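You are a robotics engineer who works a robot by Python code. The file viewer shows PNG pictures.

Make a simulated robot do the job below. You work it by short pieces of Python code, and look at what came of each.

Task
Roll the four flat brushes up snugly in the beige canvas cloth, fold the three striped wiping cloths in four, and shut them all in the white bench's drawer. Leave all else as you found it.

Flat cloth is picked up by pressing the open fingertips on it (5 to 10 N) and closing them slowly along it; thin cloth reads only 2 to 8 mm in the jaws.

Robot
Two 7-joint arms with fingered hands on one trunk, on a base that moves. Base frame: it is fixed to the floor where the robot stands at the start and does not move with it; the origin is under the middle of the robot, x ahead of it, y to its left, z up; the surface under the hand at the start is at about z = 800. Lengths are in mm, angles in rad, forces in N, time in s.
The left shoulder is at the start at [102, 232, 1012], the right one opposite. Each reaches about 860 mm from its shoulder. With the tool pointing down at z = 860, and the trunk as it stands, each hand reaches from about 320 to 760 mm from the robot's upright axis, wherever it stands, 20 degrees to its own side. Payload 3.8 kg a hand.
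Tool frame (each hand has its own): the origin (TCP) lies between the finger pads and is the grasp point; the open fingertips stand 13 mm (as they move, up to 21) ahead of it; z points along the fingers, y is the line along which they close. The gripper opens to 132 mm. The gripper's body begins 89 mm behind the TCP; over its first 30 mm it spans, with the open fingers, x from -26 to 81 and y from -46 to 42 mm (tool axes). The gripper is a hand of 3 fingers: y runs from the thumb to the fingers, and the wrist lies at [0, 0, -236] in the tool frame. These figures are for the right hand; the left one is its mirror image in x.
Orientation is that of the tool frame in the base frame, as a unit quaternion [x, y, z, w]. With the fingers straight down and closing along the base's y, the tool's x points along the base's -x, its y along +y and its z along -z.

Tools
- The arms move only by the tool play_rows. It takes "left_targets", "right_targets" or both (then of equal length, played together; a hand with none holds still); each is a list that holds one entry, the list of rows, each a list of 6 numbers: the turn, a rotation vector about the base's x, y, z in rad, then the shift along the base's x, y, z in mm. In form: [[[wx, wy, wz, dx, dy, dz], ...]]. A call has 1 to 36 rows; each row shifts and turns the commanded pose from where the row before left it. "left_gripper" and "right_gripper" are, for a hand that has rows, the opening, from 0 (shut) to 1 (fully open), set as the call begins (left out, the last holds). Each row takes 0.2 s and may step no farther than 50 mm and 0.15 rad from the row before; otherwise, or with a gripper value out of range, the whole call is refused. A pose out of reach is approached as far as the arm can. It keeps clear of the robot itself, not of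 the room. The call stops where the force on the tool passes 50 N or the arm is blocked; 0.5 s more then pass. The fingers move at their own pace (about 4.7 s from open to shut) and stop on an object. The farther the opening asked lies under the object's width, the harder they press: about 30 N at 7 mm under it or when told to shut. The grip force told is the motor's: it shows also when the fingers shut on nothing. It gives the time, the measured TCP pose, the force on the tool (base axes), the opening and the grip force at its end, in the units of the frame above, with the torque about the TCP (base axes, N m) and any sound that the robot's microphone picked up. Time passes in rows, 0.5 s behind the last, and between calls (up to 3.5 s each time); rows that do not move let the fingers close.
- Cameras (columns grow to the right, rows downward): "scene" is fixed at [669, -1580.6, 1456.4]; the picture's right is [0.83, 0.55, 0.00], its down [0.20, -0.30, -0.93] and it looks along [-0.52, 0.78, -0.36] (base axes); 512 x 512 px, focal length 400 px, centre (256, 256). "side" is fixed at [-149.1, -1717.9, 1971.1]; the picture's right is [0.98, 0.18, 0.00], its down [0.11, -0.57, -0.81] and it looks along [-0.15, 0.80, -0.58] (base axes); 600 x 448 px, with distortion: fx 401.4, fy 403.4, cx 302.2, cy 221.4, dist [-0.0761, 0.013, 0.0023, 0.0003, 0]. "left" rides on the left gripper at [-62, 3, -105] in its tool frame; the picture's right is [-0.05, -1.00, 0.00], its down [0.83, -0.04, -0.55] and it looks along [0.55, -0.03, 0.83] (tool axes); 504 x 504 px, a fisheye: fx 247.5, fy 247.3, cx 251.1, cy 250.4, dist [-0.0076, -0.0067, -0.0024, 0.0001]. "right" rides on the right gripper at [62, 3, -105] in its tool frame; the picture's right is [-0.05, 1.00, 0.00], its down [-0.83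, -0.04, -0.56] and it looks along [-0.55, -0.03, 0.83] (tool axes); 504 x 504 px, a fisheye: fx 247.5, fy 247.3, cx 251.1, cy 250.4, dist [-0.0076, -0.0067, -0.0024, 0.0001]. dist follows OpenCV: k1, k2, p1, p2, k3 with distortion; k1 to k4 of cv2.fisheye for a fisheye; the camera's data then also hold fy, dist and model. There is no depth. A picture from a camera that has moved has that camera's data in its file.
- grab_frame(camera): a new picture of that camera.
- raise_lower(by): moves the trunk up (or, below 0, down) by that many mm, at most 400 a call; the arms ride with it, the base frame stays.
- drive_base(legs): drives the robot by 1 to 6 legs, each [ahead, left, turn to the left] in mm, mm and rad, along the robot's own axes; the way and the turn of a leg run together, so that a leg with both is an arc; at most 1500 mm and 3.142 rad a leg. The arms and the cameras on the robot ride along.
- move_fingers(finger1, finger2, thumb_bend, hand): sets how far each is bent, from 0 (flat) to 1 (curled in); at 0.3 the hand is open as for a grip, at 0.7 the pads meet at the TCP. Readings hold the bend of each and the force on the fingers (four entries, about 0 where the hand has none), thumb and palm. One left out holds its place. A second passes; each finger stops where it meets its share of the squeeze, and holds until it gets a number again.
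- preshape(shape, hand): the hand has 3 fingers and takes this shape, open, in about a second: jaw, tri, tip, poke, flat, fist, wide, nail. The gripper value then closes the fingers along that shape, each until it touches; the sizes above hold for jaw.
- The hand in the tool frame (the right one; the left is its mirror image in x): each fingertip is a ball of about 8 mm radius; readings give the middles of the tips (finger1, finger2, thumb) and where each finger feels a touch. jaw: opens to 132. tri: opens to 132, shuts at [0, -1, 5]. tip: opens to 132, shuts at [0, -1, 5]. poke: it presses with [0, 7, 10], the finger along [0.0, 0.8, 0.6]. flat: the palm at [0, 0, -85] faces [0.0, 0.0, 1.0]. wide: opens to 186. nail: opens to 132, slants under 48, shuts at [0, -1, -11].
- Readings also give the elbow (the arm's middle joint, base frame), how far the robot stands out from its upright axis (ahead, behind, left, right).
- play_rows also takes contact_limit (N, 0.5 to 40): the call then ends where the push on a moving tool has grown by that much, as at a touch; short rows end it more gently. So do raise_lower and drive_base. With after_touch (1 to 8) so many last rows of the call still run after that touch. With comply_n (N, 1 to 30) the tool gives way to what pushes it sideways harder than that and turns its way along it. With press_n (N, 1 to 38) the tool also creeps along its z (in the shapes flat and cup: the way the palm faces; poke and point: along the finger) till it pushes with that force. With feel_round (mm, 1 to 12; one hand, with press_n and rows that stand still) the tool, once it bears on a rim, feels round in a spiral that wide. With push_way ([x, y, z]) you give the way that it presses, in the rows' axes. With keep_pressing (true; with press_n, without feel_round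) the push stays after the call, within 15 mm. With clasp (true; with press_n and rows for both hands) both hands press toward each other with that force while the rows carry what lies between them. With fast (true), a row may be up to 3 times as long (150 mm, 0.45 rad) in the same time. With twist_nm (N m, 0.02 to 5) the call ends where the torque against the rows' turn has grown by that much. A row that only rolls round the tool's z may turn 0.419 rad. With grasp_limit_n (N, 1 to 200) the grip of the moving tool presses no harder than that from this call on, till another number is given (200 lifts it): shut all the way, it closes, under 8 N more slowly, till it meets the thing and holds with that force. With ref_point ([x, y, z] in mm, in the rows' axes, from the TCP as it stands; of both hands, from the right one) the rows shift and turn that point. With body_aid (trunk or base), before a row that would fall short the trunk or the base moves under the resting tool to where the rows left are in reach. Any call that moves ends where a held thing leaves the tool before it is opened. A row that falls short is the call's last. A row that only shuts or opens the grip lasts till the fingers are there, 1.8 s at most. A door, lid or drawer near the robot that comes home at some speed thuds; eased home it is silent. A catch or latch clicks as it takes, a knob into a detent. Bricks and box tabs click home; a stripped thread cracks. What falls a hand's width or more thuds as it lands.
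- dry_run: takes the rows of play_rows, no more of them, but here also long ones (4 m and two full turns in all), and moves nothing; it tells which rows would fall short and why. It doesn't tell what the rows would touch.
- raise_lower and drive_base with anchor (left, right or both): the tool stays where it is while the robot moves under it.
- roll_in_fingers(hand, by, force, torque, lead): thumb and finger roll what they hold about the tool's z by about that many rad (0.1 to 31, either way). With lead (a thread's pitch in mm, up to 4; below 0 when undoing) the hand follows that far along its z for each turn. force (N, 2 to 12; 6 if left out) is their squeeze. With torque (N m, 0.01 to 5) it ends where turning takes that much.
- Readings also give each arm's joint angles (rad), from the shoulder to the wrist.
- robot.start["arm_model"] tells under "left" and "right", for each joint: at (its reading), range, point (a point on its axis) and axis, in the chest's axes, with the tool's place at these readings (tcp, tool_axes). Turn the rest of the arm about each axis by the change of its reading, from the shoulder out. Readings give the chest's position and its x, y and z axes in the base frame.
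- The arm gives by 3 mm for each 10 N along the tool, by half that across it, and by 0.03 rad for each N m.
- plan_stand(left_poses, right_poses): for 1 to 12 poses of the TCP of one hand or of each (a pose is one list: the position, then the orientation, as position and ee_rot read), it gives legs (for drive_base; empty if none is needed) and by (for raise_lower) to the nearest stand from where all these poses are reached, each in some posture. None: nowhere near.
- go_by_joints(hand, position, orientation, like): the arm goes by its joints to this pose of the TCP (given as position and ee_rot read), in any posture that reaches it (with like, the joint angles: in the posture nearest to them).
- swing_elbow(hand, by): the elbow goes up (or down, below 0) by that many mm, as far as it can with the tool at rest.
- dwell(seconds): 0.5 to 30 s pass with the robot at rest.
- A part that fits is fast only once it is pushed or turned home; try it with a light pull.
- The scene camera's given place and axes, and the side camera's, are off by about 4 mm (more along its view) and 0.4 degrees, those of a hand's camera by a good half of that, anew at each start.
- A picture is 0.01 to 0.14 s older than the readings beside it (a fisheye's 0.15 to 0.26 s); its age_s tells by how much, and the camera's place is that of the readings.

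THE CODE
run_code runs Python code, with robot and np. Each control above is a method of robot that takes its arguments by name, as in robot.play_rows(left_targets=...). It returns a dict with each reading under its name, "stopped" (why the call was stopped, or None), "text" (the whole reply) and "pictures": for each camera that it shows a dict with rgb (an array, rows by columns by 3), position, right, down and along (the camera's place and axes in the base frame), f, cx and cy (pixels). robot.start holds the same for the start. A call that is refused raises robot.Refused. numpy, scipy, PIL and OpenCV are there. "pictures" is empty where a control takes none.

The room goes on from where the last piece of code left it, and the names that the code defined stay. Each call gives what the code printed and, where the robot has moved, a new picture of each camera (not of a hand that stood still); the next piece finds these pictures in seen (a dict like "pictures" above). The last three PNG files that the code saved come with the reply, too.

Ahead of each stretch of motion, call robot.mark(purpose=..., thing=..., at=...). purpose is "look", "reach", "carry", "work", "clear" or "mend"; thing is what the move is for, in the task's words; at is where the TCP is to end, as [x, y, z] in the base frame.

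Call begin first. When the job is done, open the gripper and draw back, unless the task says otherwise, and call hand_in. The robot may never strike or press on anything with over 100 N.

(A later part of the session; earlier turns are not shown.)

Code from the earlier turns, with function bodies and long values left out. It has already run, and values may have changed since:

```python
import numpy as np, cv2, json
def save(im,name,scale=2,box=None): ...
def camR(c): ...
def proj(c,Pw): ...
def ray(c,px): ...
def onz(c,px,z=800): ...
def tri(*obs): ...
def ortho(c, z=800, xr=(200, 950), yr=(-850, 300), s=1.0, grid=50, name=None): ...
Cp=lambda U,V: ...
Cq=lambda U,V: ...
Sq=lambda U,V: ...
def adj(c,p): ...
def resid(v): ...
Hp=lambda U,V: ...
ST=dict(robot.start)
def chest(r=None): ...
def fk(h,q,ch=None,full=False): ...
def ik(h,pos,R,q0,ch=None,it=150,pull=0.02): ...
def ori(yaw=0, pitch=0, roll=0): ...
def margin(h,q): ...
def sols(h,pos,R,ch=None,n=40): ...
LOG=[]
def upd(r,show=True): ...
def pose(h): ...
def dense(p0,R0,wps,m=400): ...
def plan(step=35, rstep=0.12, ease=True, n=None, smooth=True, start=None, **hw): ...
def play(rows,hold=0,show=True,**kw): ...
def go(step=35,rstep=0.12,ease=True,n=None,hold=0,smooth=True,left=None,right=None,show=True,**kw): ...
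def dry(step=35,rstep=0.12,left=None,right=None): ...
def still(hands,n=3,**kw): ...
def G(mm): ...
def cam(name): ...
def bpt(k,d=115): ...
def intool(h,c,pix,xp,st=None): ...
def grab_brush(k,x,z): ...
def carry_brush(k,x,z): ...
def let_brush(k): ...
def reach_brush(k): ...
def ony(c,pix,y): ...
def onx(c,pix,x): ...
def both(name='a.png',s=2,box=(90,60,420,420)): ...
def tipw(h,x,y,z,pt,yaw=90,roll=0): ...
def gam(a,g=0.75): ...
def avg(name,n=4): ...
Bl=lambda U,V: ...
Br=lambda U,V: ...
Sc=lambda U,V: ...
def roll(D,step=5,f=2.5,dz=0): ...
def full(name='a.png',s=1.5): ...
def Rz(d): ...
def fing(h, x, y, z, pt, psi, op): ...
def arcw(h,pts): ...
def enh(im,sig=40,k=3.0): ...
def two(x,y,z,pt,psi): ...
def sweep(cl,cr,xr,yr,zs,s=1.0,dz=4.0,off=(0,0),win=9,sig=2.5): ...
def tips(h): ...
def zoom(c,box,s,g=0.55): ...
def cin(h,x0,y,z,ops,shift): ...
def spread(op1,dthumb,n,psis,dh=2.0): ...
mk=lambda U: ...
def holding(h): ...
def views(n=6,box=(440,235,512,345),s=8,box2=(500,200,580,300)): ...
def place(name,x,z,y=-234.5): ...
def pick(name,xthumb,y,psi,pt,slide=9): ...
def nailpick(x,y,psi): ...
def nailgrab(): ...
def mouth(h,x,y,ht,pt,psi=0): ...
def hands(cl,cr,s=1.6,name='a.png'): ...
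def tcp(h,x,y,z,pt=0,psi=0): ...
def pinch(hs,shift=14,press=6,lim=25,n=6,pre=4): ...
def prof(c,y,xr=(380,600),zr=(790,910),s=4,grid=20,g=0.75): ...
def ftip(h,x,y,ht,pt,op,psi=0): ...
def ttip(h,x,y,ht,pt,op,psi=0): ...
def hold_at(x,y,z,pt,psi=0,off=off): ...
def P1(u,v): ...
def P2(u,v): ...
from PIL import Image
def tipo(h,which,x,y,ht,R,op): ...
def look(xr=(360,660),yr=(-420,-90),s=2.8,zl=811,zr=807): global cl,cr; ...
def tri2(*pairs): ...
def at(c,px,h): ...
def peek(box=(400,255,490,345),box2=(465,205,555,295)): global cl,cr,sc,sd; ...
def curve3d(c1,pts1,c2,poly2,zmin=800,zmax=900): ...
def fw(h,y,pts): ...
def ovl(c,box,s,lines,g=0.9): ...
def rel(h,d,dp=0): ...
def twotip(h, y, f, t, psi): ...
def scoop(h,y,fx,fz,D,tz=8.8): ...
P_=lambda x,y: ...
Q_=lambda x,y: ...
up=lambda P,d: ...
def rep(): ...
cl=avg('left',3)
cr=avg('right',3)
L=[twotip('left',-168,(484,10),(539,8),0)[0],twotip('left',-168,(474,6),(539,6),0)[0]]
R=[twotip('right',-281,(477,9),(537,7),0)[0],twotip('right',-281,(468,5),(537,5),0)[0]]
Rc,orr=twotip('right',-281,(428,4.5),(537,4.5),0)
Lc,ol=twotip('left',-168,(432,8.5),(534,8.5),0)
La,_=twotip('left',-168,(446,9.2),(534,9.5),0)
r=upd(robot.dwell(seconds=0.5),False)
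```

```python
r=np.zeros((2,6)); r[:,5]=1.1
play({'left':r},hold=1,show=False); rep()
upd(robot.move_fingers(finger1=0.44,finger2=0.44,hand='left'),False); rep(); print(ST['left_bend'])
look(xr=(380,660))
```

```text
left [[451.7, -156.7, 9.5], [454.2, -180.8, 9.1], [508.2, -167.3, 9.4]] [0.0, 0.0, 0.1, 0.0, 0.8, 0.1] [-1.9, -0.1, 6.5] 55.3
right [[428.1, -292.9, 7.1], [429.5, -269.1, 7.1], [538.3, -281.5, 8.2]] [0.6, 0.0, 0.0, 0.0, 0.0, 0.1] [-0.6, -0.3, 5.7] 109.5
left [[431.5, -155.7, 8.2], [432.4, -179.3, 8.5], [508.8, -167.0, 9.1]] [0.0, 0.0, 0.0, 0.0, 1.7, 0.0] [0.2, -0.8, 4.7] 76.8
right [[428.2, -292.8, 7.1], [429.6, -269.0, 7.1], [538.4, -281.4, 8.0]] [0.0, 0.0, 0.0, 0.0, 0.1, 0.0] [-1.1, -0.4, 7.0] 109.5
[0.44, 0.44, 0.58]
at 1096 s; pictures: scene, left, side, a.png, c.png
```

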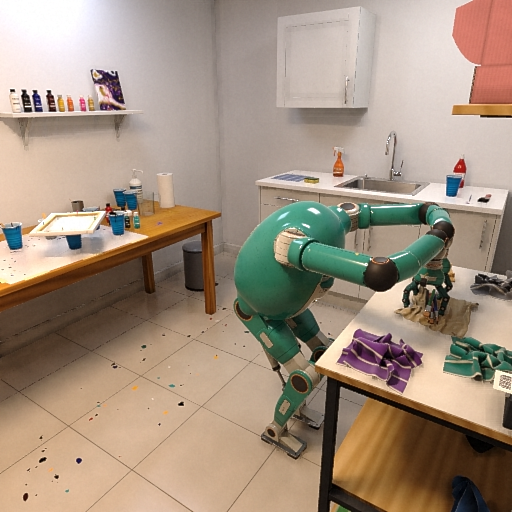

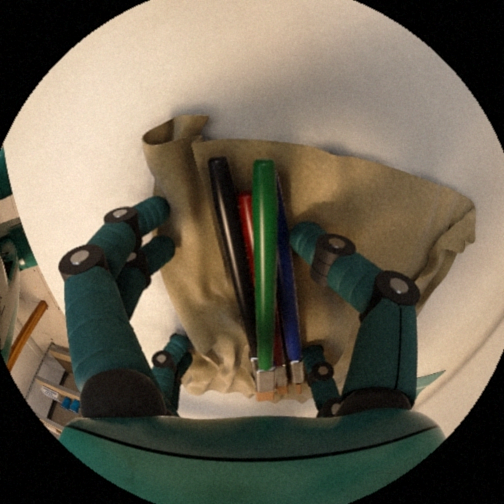

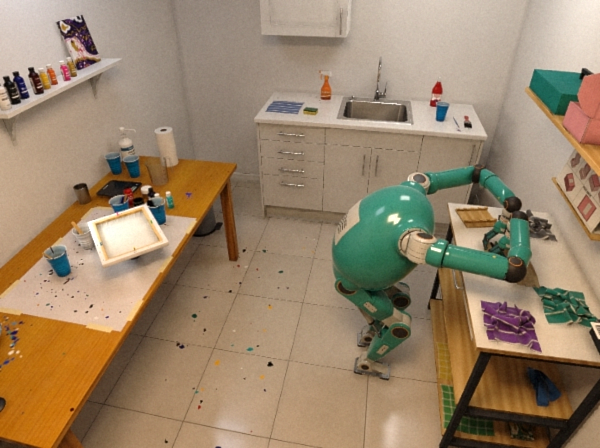

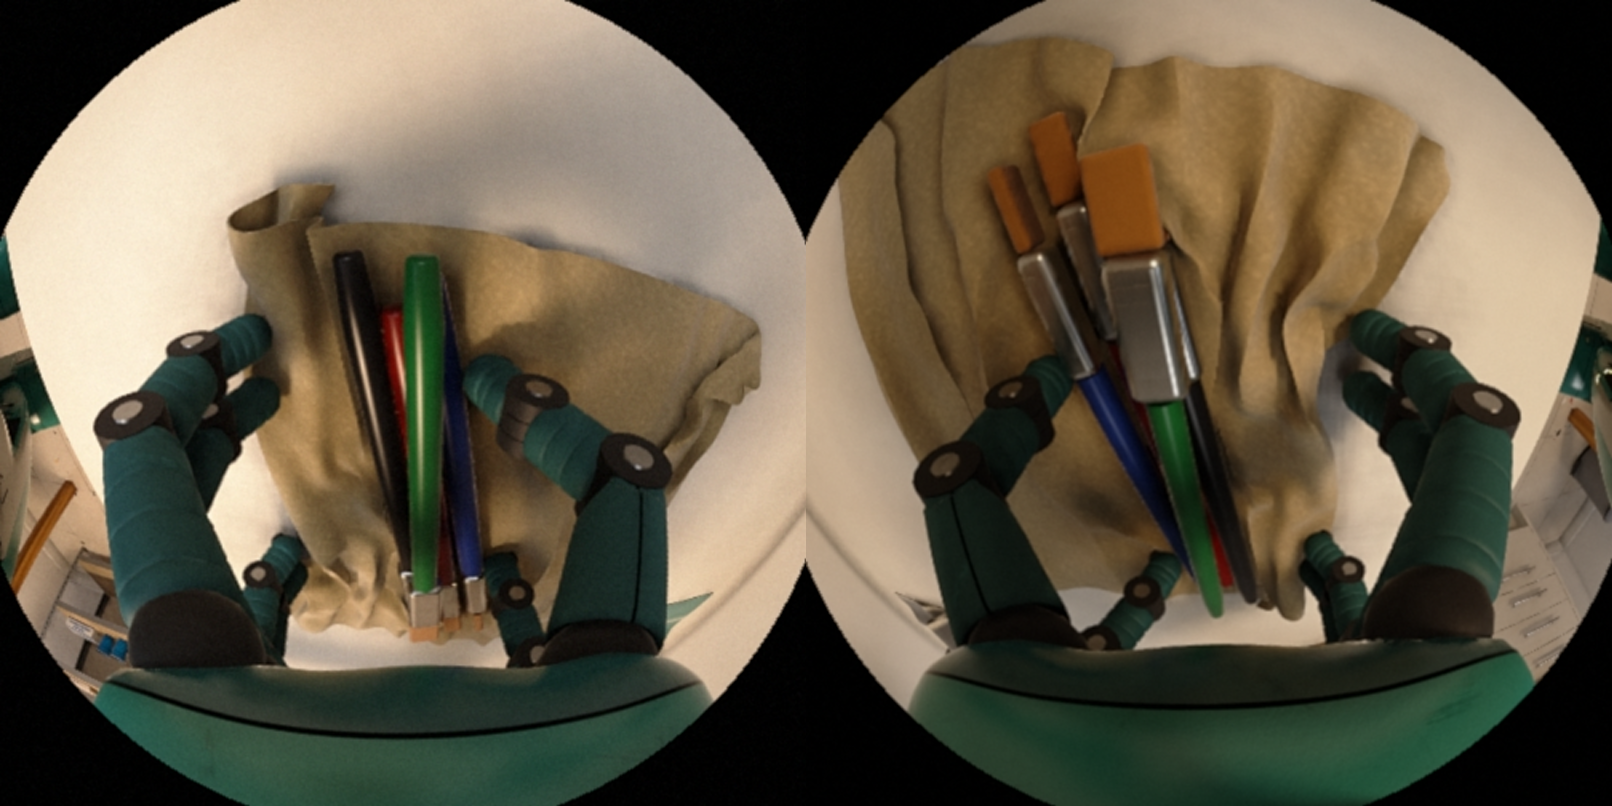

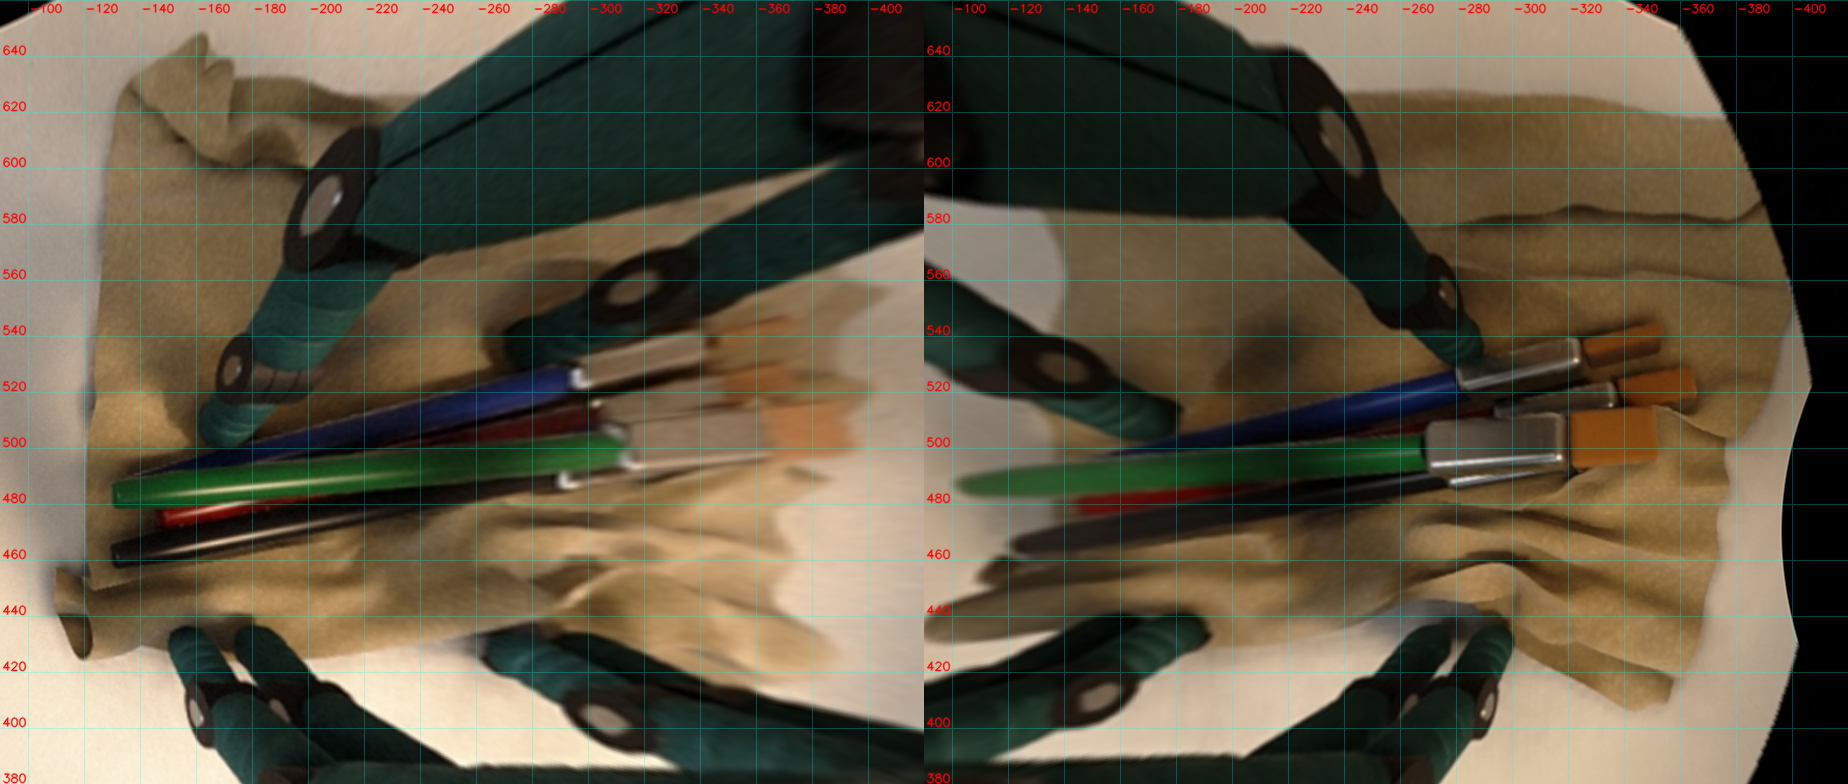

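```python
robot.mark(purpose='reach',thing='beige canvas cloth',at=[430,-248,815])
r=np.zeros((4,6)); r[:,5]=[4,8,10,8]; 
play({'left':r,'right':r},show=False)
psiR=-15
Lf,ol=twotip('left',-170,(418,24),(453,22),0)
Rf=mouth('right',424,-328,22,-3,psiR); orr=26
go(left=[up(Lf,14),up(Lf,12),Lf],right=[up(Rf,14),up(Rf,12),Rf],n=15,hold=1,left_gripper=G(ol),right_gripper=G(orr),show=False); rep(); look(xr=(360,580))
```

```text
left [[418.6, -158.0, 24.6], [419.4, -182.4, 25.3], [453.3, -170.4, 22.3]] [0.0, 0.1, 0.0, 0.0, 0.0, 0.0] [-0.7, -0.6, 1.0] 34.4
right [[400.0, -334.0, 22.9], [406.3, -310.3, 22.2], [444.8, -333.2, 21.4]] [0.1, 0.0, 0.1, 0.0, 0.0, 0.0] [-0.3, -0.7, -0.2] 43.1
at 1101 s; pictures: scene, right, left, side, a.png, c.png
```

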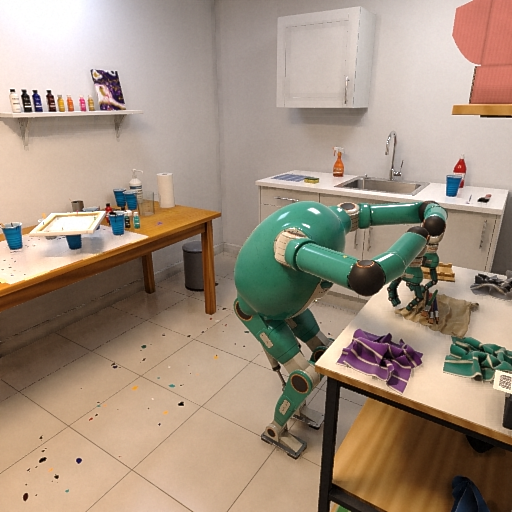

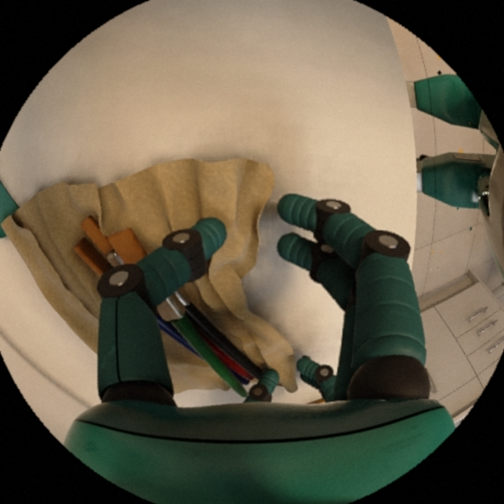

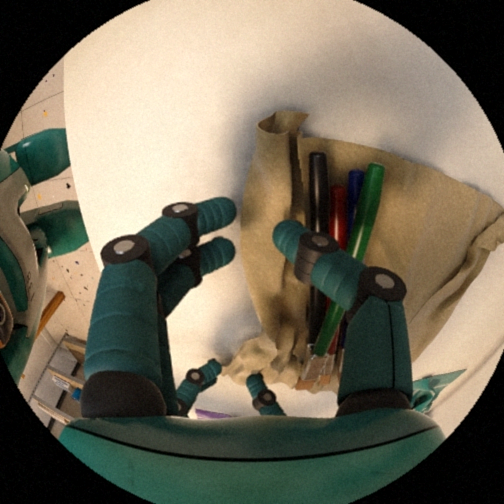

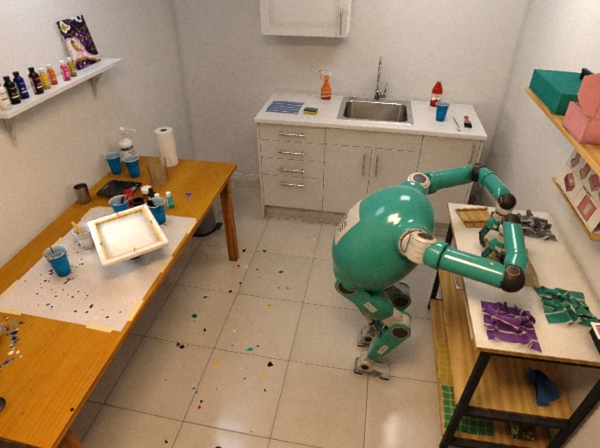

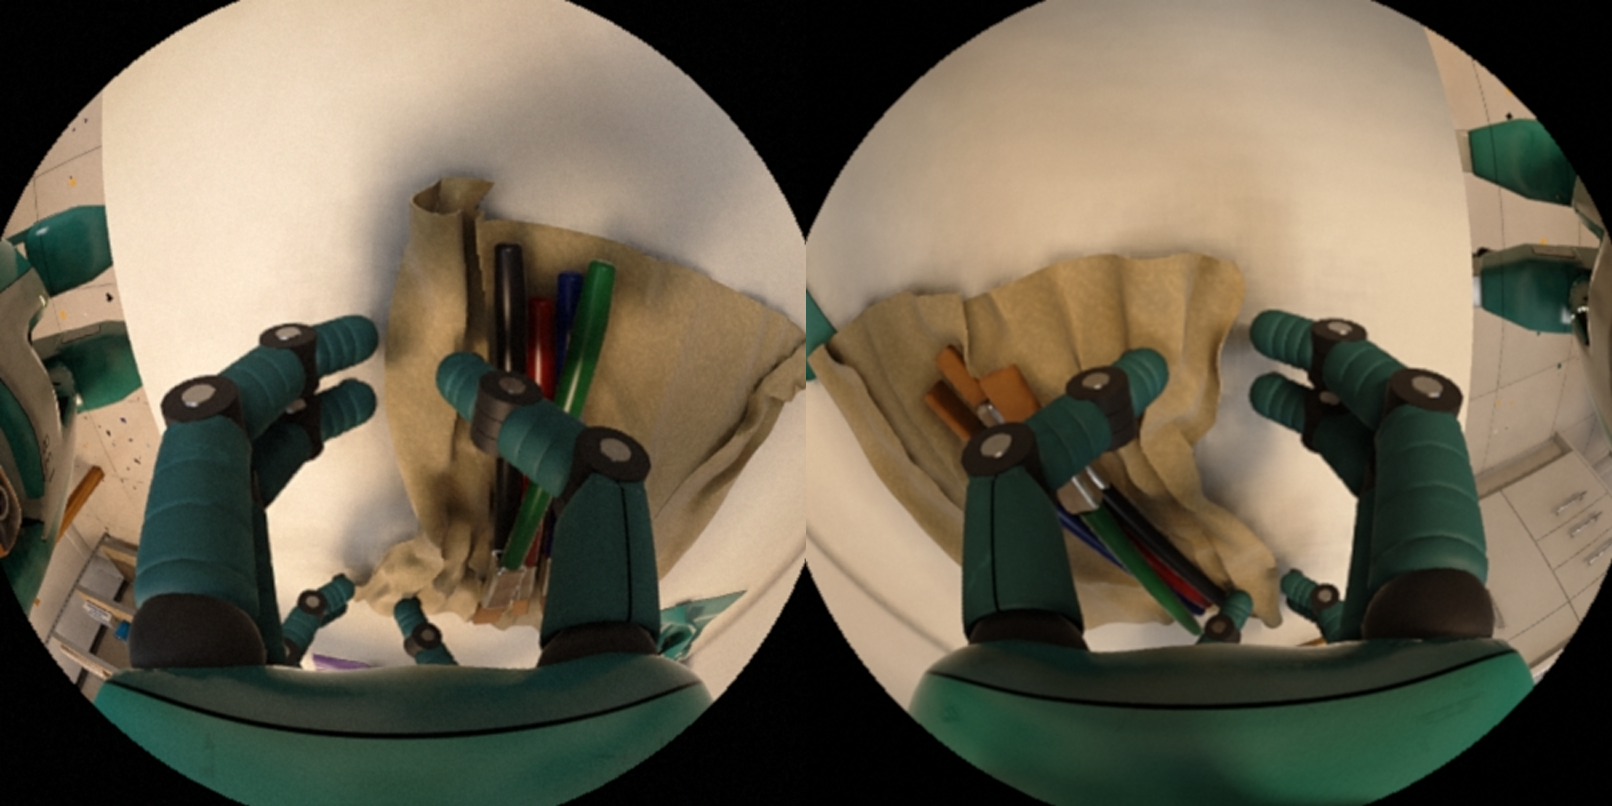

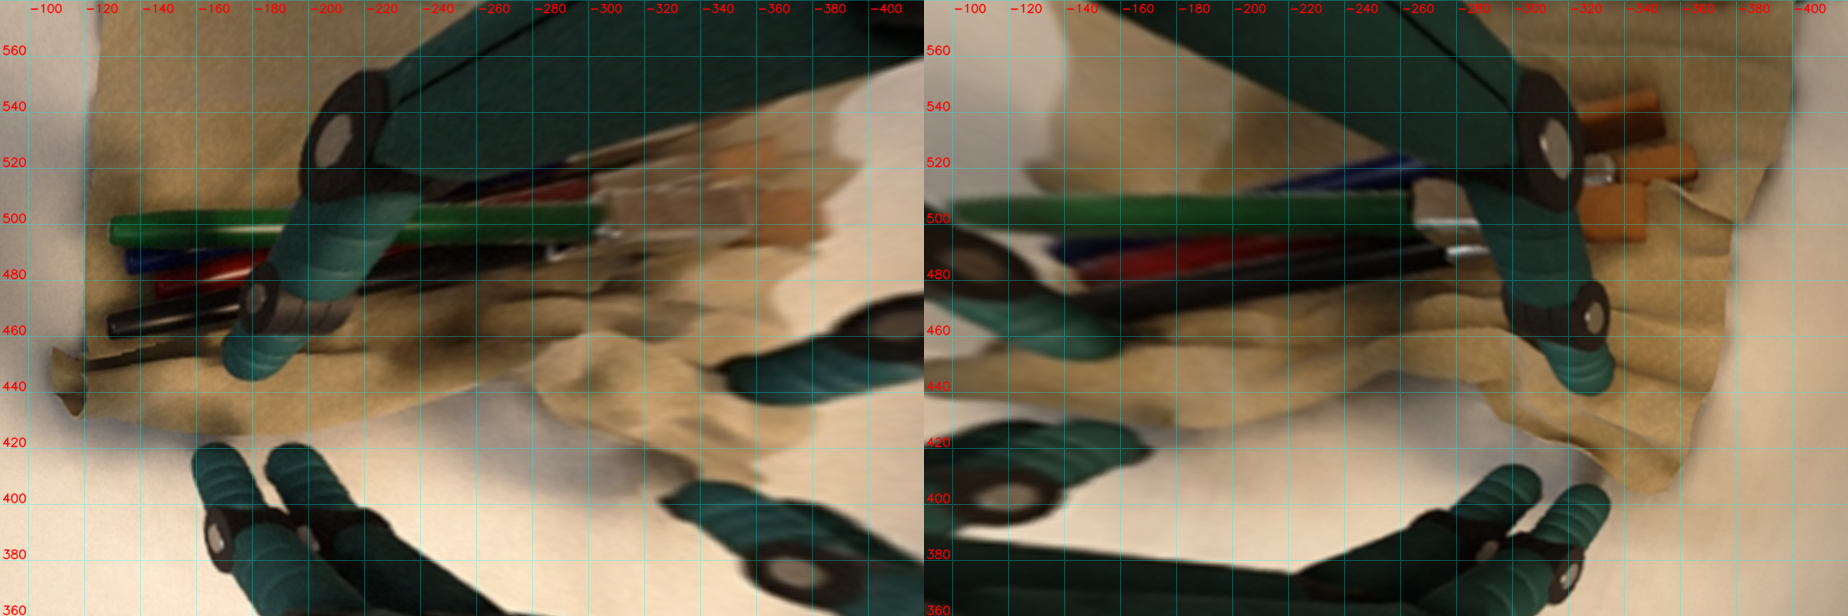

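```python
Lf,_=twotip('left',-170,(418,9.5),(452.5,8.5),0)
Rf=mouth('right',425,-328,8,-2.5,psiR)
go(left=[Lf],right=[Rf],n=4,show=False)
pinch(['left','right'],shift={'left':-8,'right':-11},press=6,lim=25,n=6,pre=3)
rep()
robot.mark(purpose='work',thing='beige canvas cloth',at=[450,-248,845])
r=np.zeros((5,6)); r[:,5]=[3,5,6,6,4]; r[:,3]=[0,1,2,3,3]
play({'left':r,'right':r},hold=1,show=False); rep()
peek((385,270,460,340),(465,220,535,290))
```

```text
left pressed [[415.5, -158.2, 816.7], [416.2, -182.6, 817.5], [449.8, -170.7, 816.0]] [0.0, 0.1, 0.1, 0.0, 0.0, 0.0] [0.0, -0.8, 7.1]
right pressed [[401.6, -333.9, 812.1], [407.9, -310.2, 811.4], [445.5, -333.3, 811.8]] [0.0, 0.1, 0.0, 0.0, 0.0, 0.1] [-0.1, -1.3, 6.4]
t=1104.5 stop=None
 l p=[440.0, -170.5, 821.2] F=[-1.1, -0.5, 4.2] open=0.0 g=24.5
 r p=[435.8, -330.5, 816.0] F=[-0.5, -0.5, 4.5] open=0.0 g=25.0
holding [3.8, 10.7]
left [[438.8, -159.2, 9.1], [444.1, -182.0, 10.1], [445.3, -170.8, 11.3]] [0.0, 0.0, 0.0, 0.1, 0.0, 0.0] [-1.1, -0.5, 4.2] 3.8
right [[428.0, -340.2, 8.3], [435.6, -318.2, 6.4], [442.2, -331.8, 8.4]] [0.7, 0.1, 0.1, 0.0, 0.0, 0.0] [-0.5, -0.5, 4.5] 10.7
left [[448.6, -158.8, 30.3], [453.5, -182.6, 32.0], [452.6, -170.2, 34.5]] [0.0, 0.0, 0.0, 0.0, 0.0, 0.0] [-0.5, -0.2, 0.9] 1.4
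right [[437.7, -340.5, 29.3], [446.6, -317.8, 29.8], [449.6, -332.0, 29.9]] [0.0, 0.0, 0.0, 0.0, 0.1, 0.0] [-0.3, -0.7, -0.2] 8.0
at 1106 s; pictures: scene, right, left, side, a.png, b.png
```

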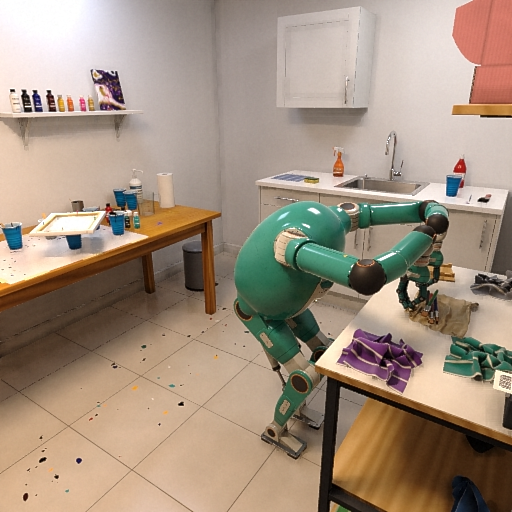

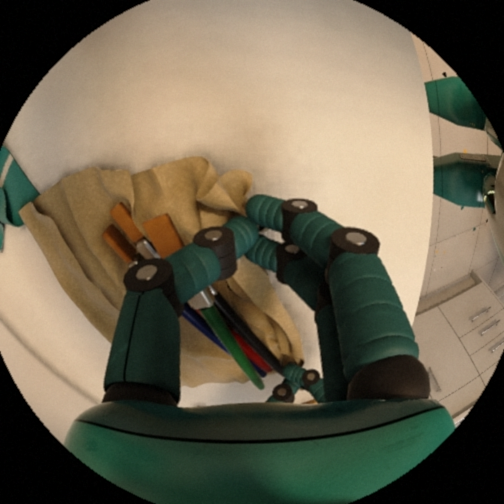

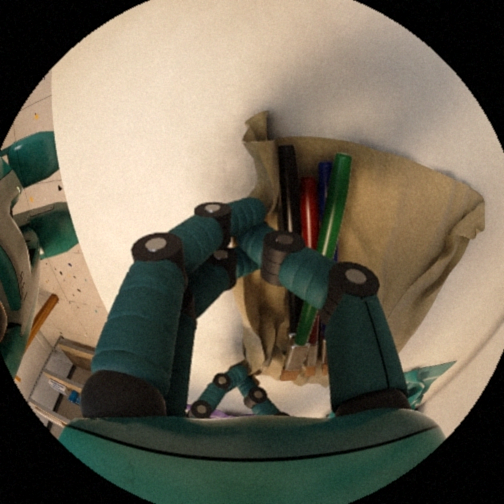

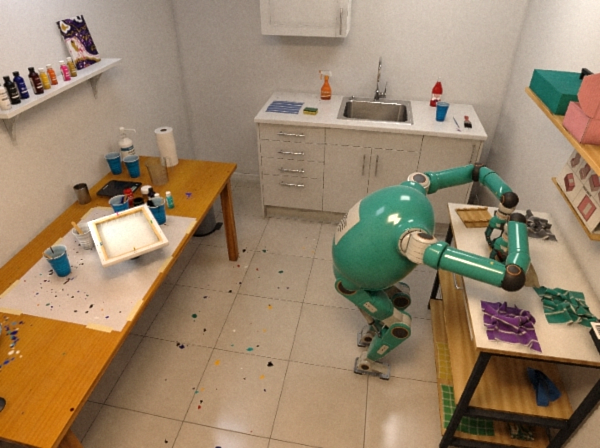

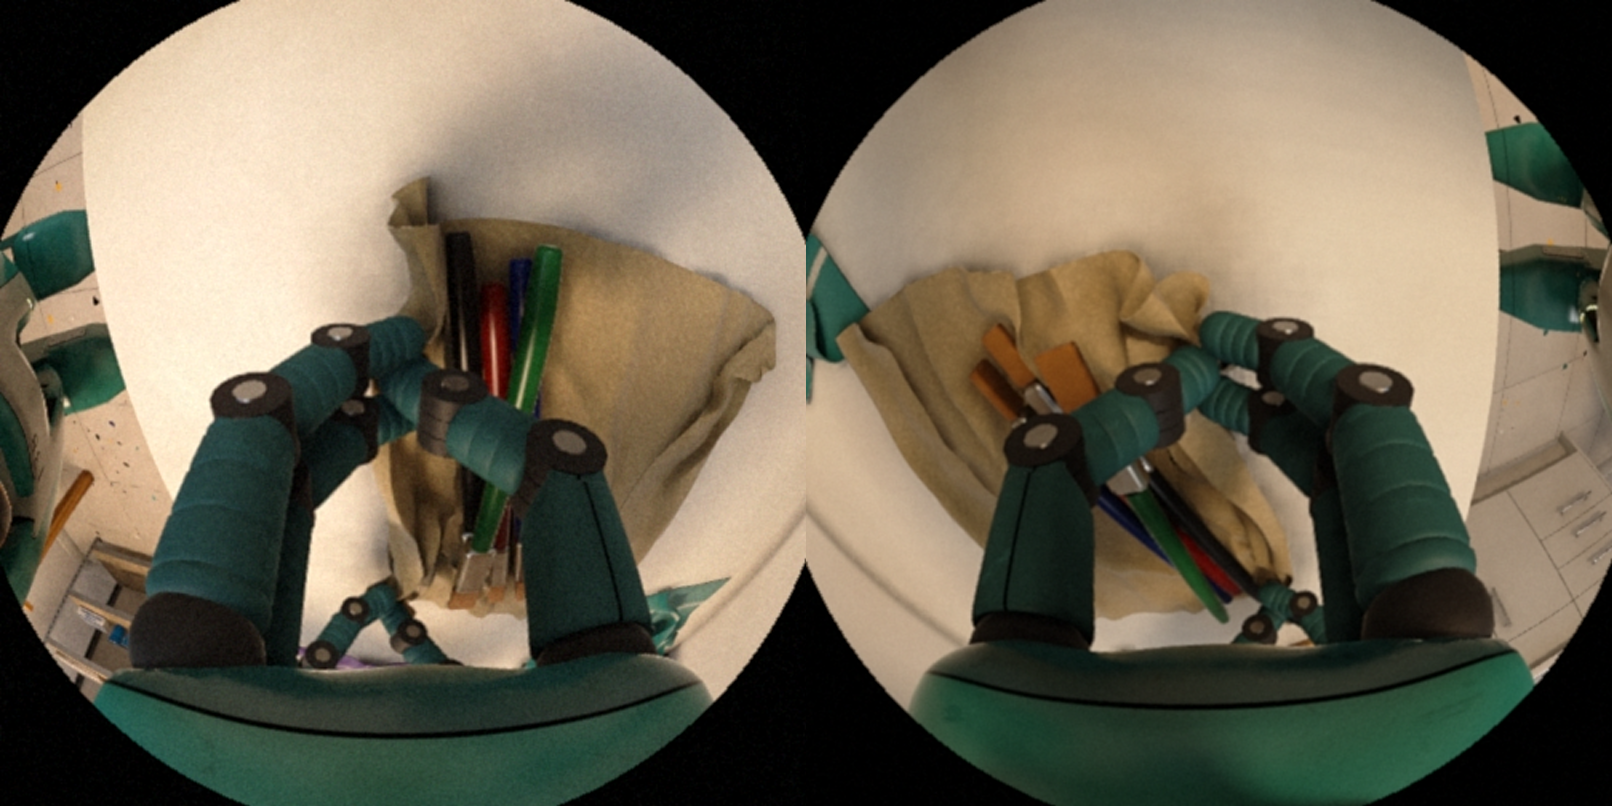

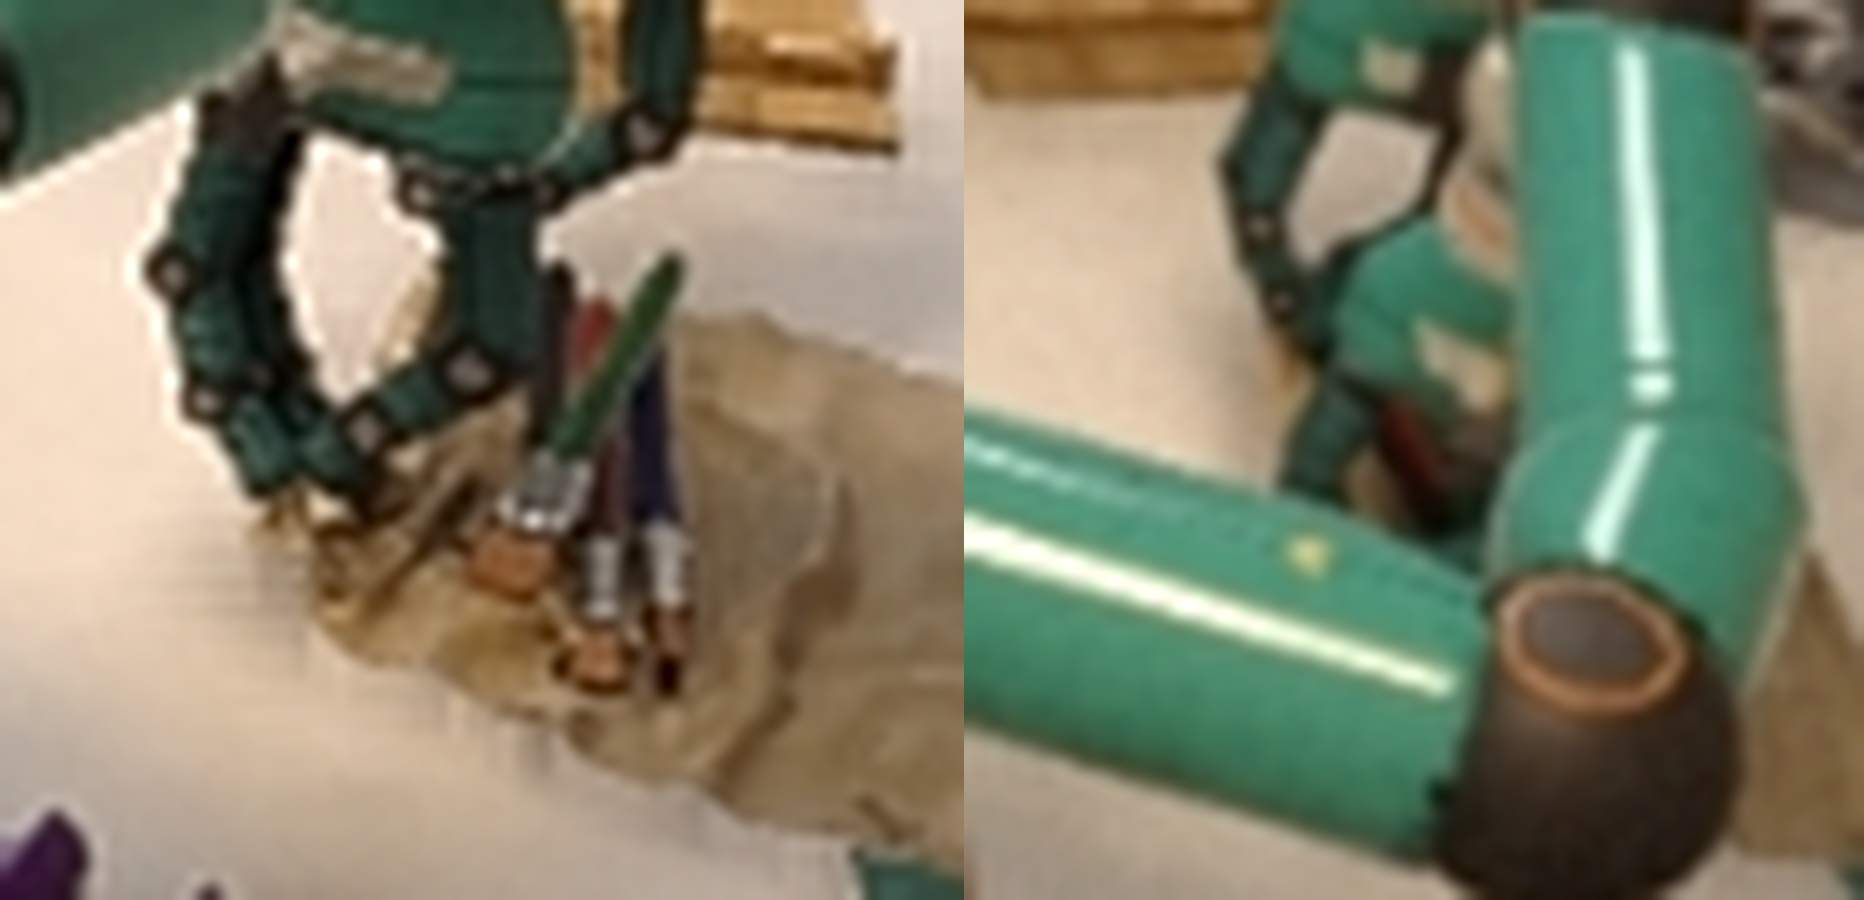

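```python
Lf=mouth('left',468,-168,58,0,0); Rf=mouth('right',474,-330,56,-2,-5)
go(left=[Lf],right=[Rf],n=8,hold=1,show=False); rep()
peek((385,265,465,340),(465,220,535,290))
Image.fromarray(np.hstack([ortho(cl,811,(400,660),(-420,-90),s=2.8,grid=20),ortho(cr,807,(400,660),(-420,-90),s=2.8,grid=20)])).save('c.png')
```

```text
left [[464.2, -157.1, 56.6], [469.0, -180.9, 58.6], [468.0, -168.5, 61.0]] [0.0, 0.0, 0.1, 0.0, 0.1, 0.0] [-0.7, -0.5, 0.5] 1.4
right [[467.7, -341.3, 56.1], [472.6, -317.5, 56.6], [478.0, -330.9, 56.8]] [0.0, 0.0, 0.0, 0.1, 0.0, 0.0] [-0.2, -0.8, -0.4] 8.0
at 1108 s; pictures: scene, right, left, side, a.png, b.png, c.png
```

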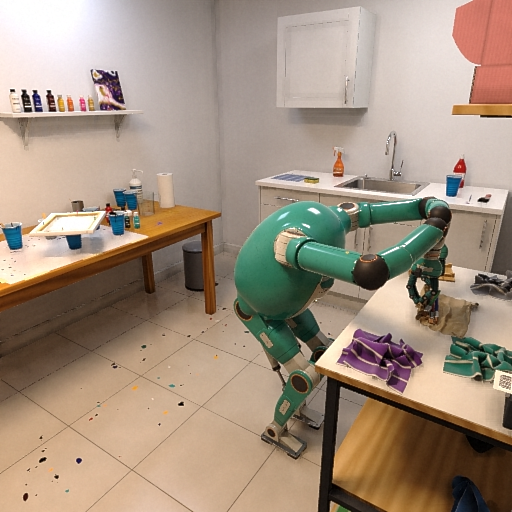

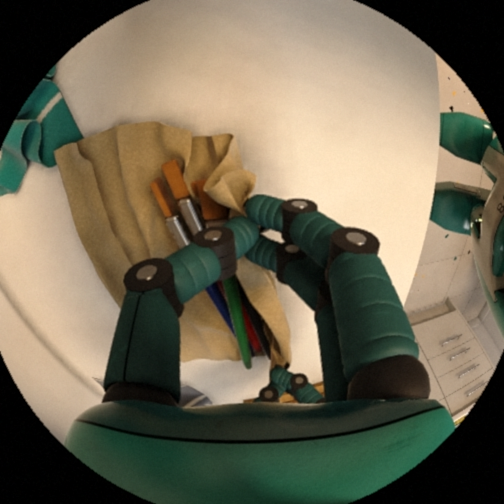

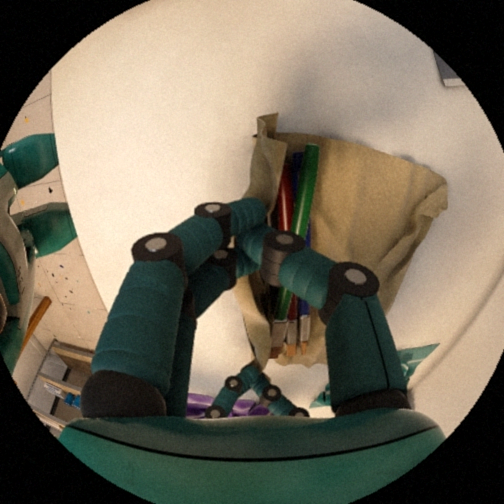

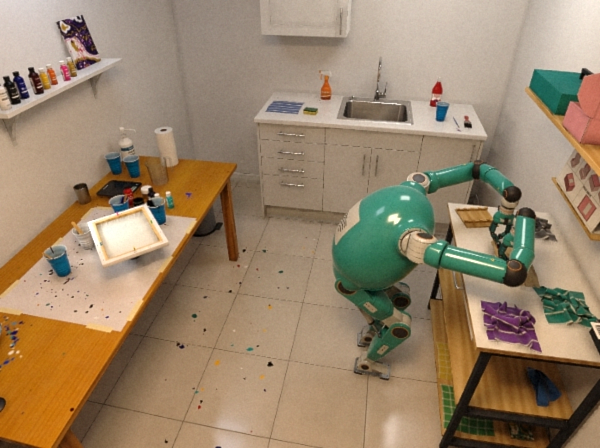

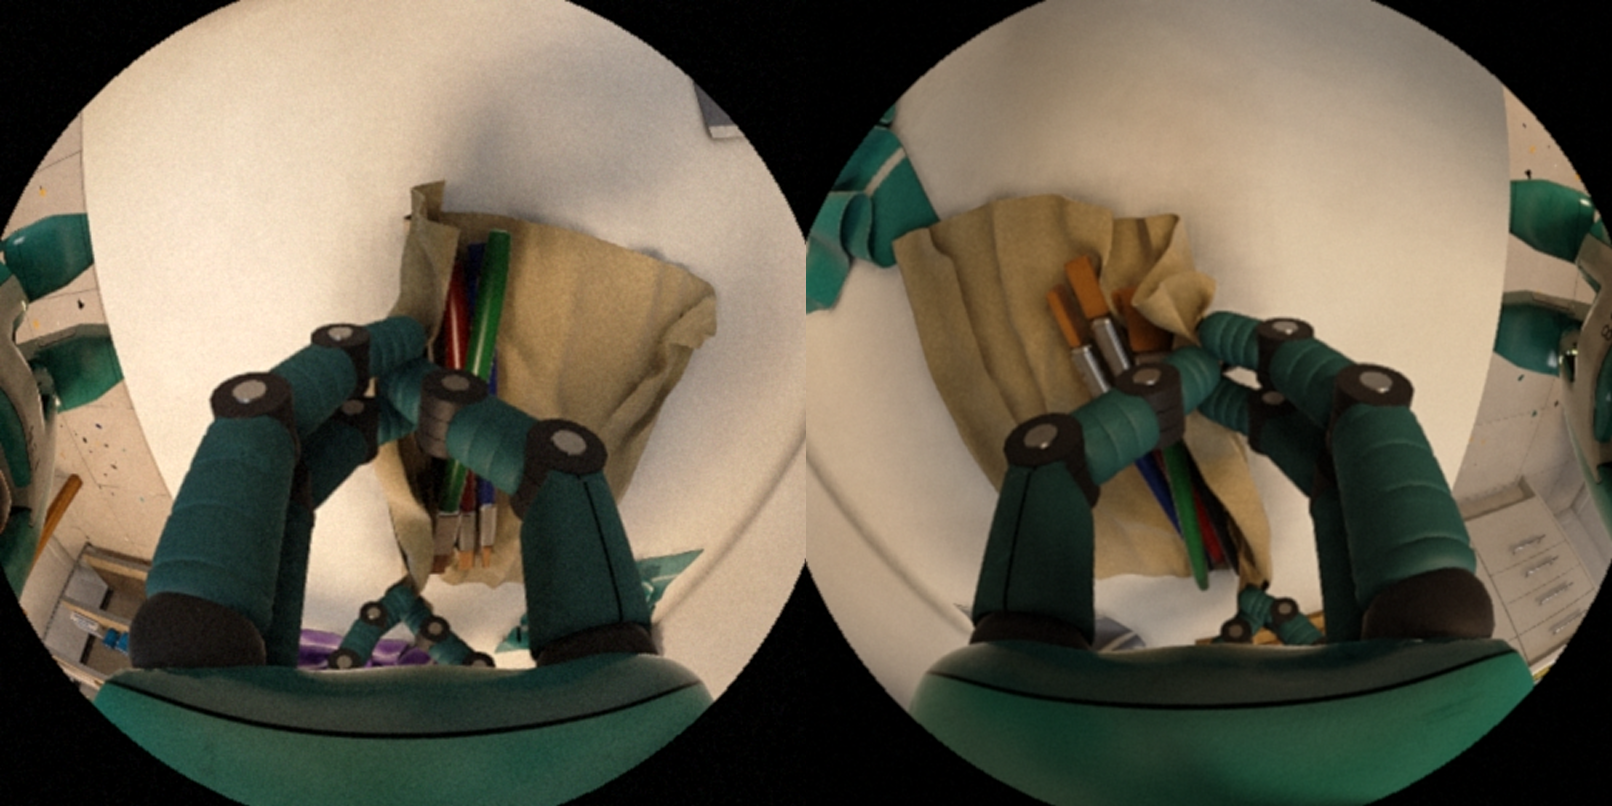

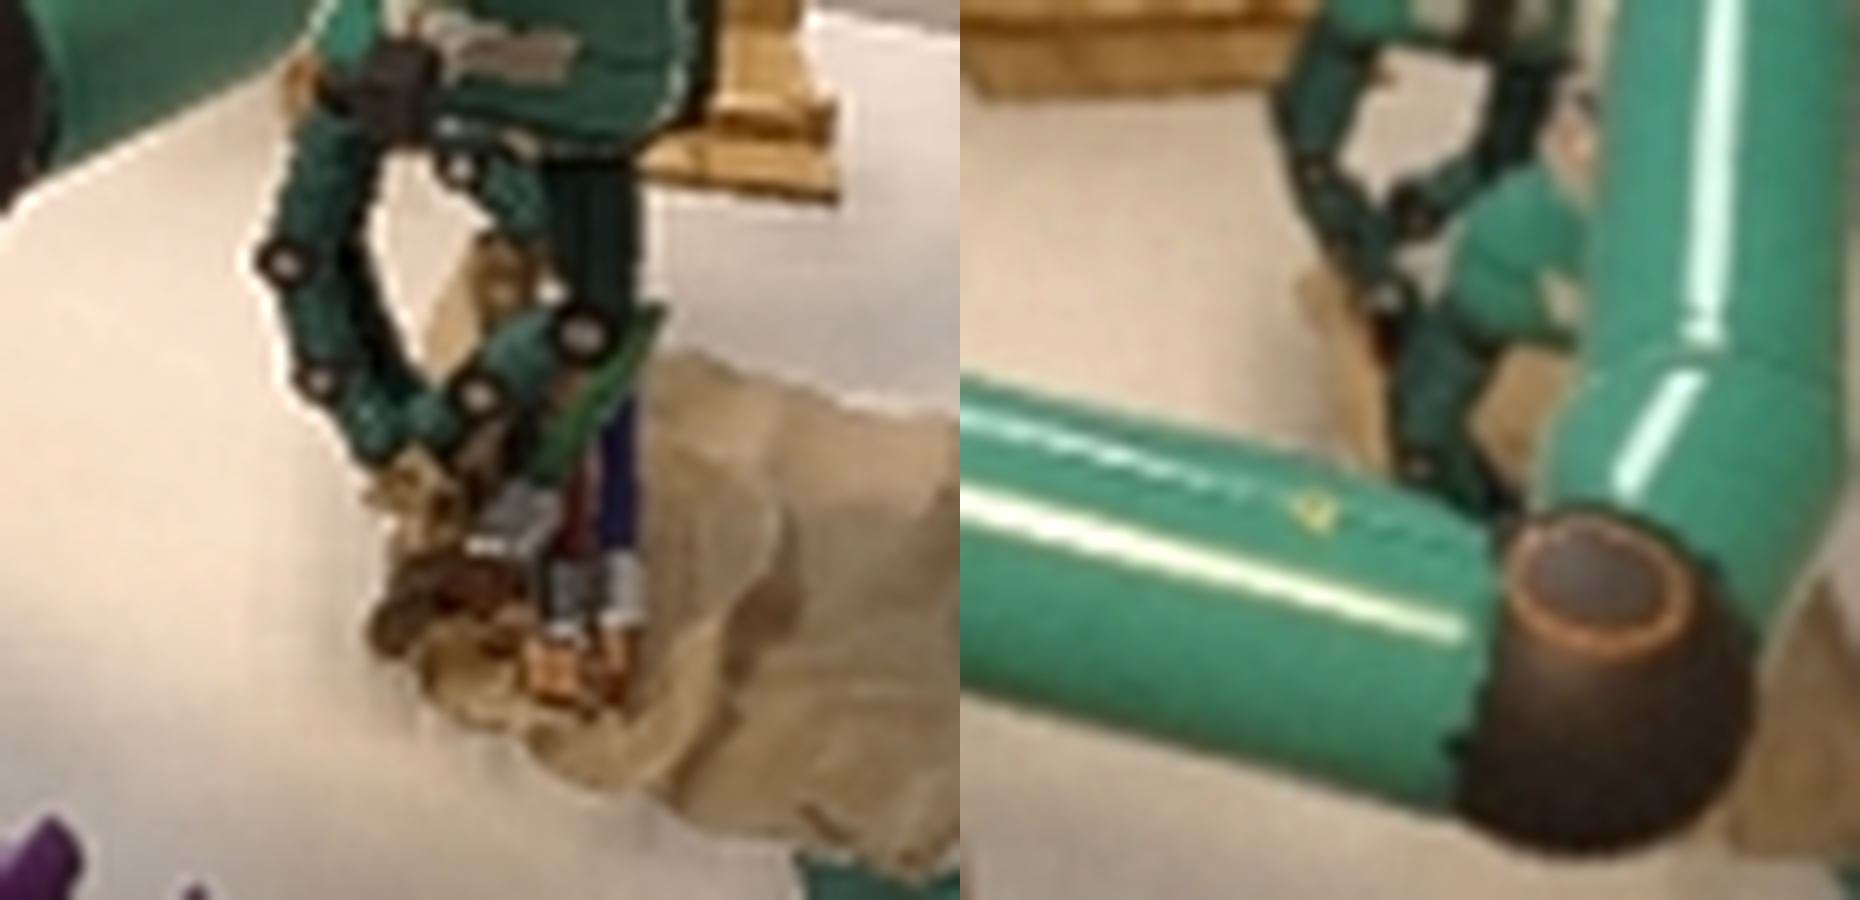

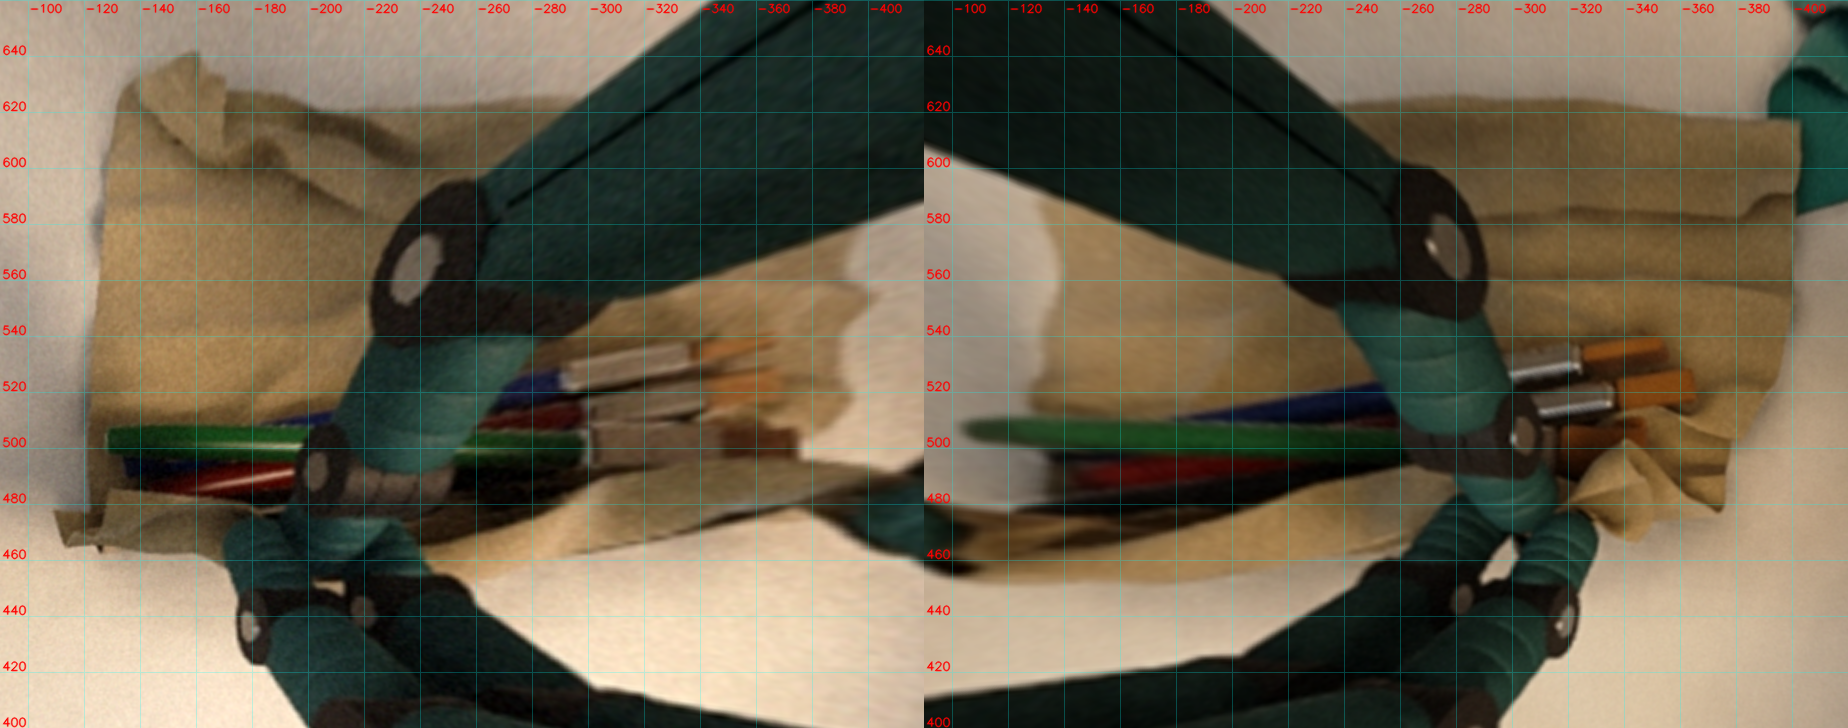

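```python
robot.mark(purpose='work',thing='beige canvas cloth',at=[528,-248,838])
L=[mouth('left',492,-164,54,-6,3),mouth('left',513,-162,38,-14,6)]
R=[mouth('right',506,-333,56,-7,2),mouth('right',533,-333,37,-14,6)]
print(dry(left=L+[mouth('left',523,-161,19,-18,8)],right=R+[mouth('right',545,-332,16,-18,8)]))
go(left=L,right=R,n=10,hold=1,show=False); rep()
peek((395,265,475,340),(465,220,535,290))
Image.fromarray(np.hstack([ortho(cl,818,(420,660),(-420,-90),s=2.8,grid=20),ortho(cr,814,(420,660),(-420,-90),s=2.8,grid=20)])).save('c.png')
```

```text
5 rows: every row is in reach
left fingertips at the last pose, as now bent (base frame): [[516.0, -149.0, 825.0], [524.0, -172.0, 826.0], [521.0, -160.0, 828.0]]
right fingertips at the last pose, as now bent (base frame): [[541.0, -344.0, 819.0], [541.0, -320.0, 819.0], [550.0, -331.0, 818.0]]
None
left [[508.1, -150.7, 37.1], [515.7, -173.9, 37.7], [514.0, -161.6, 40.3]] [0.1, 0.0, 0.0, 0.0, 0.0, 0.0] [-0.9, -0.1, 1.1] 1.4
right [[529.8, -344.6, 38.3], [530.1, -320.3, 38.2], [537.9, -332.5, 37.1]] [0.0, 0.0, 0.1, 0.0, 0.0, 0.0] [-0.4, -0.6, -0.3] 8.0
at 1111 s; pictures: scene, right, left, side, a.png, b.png, c.png
```

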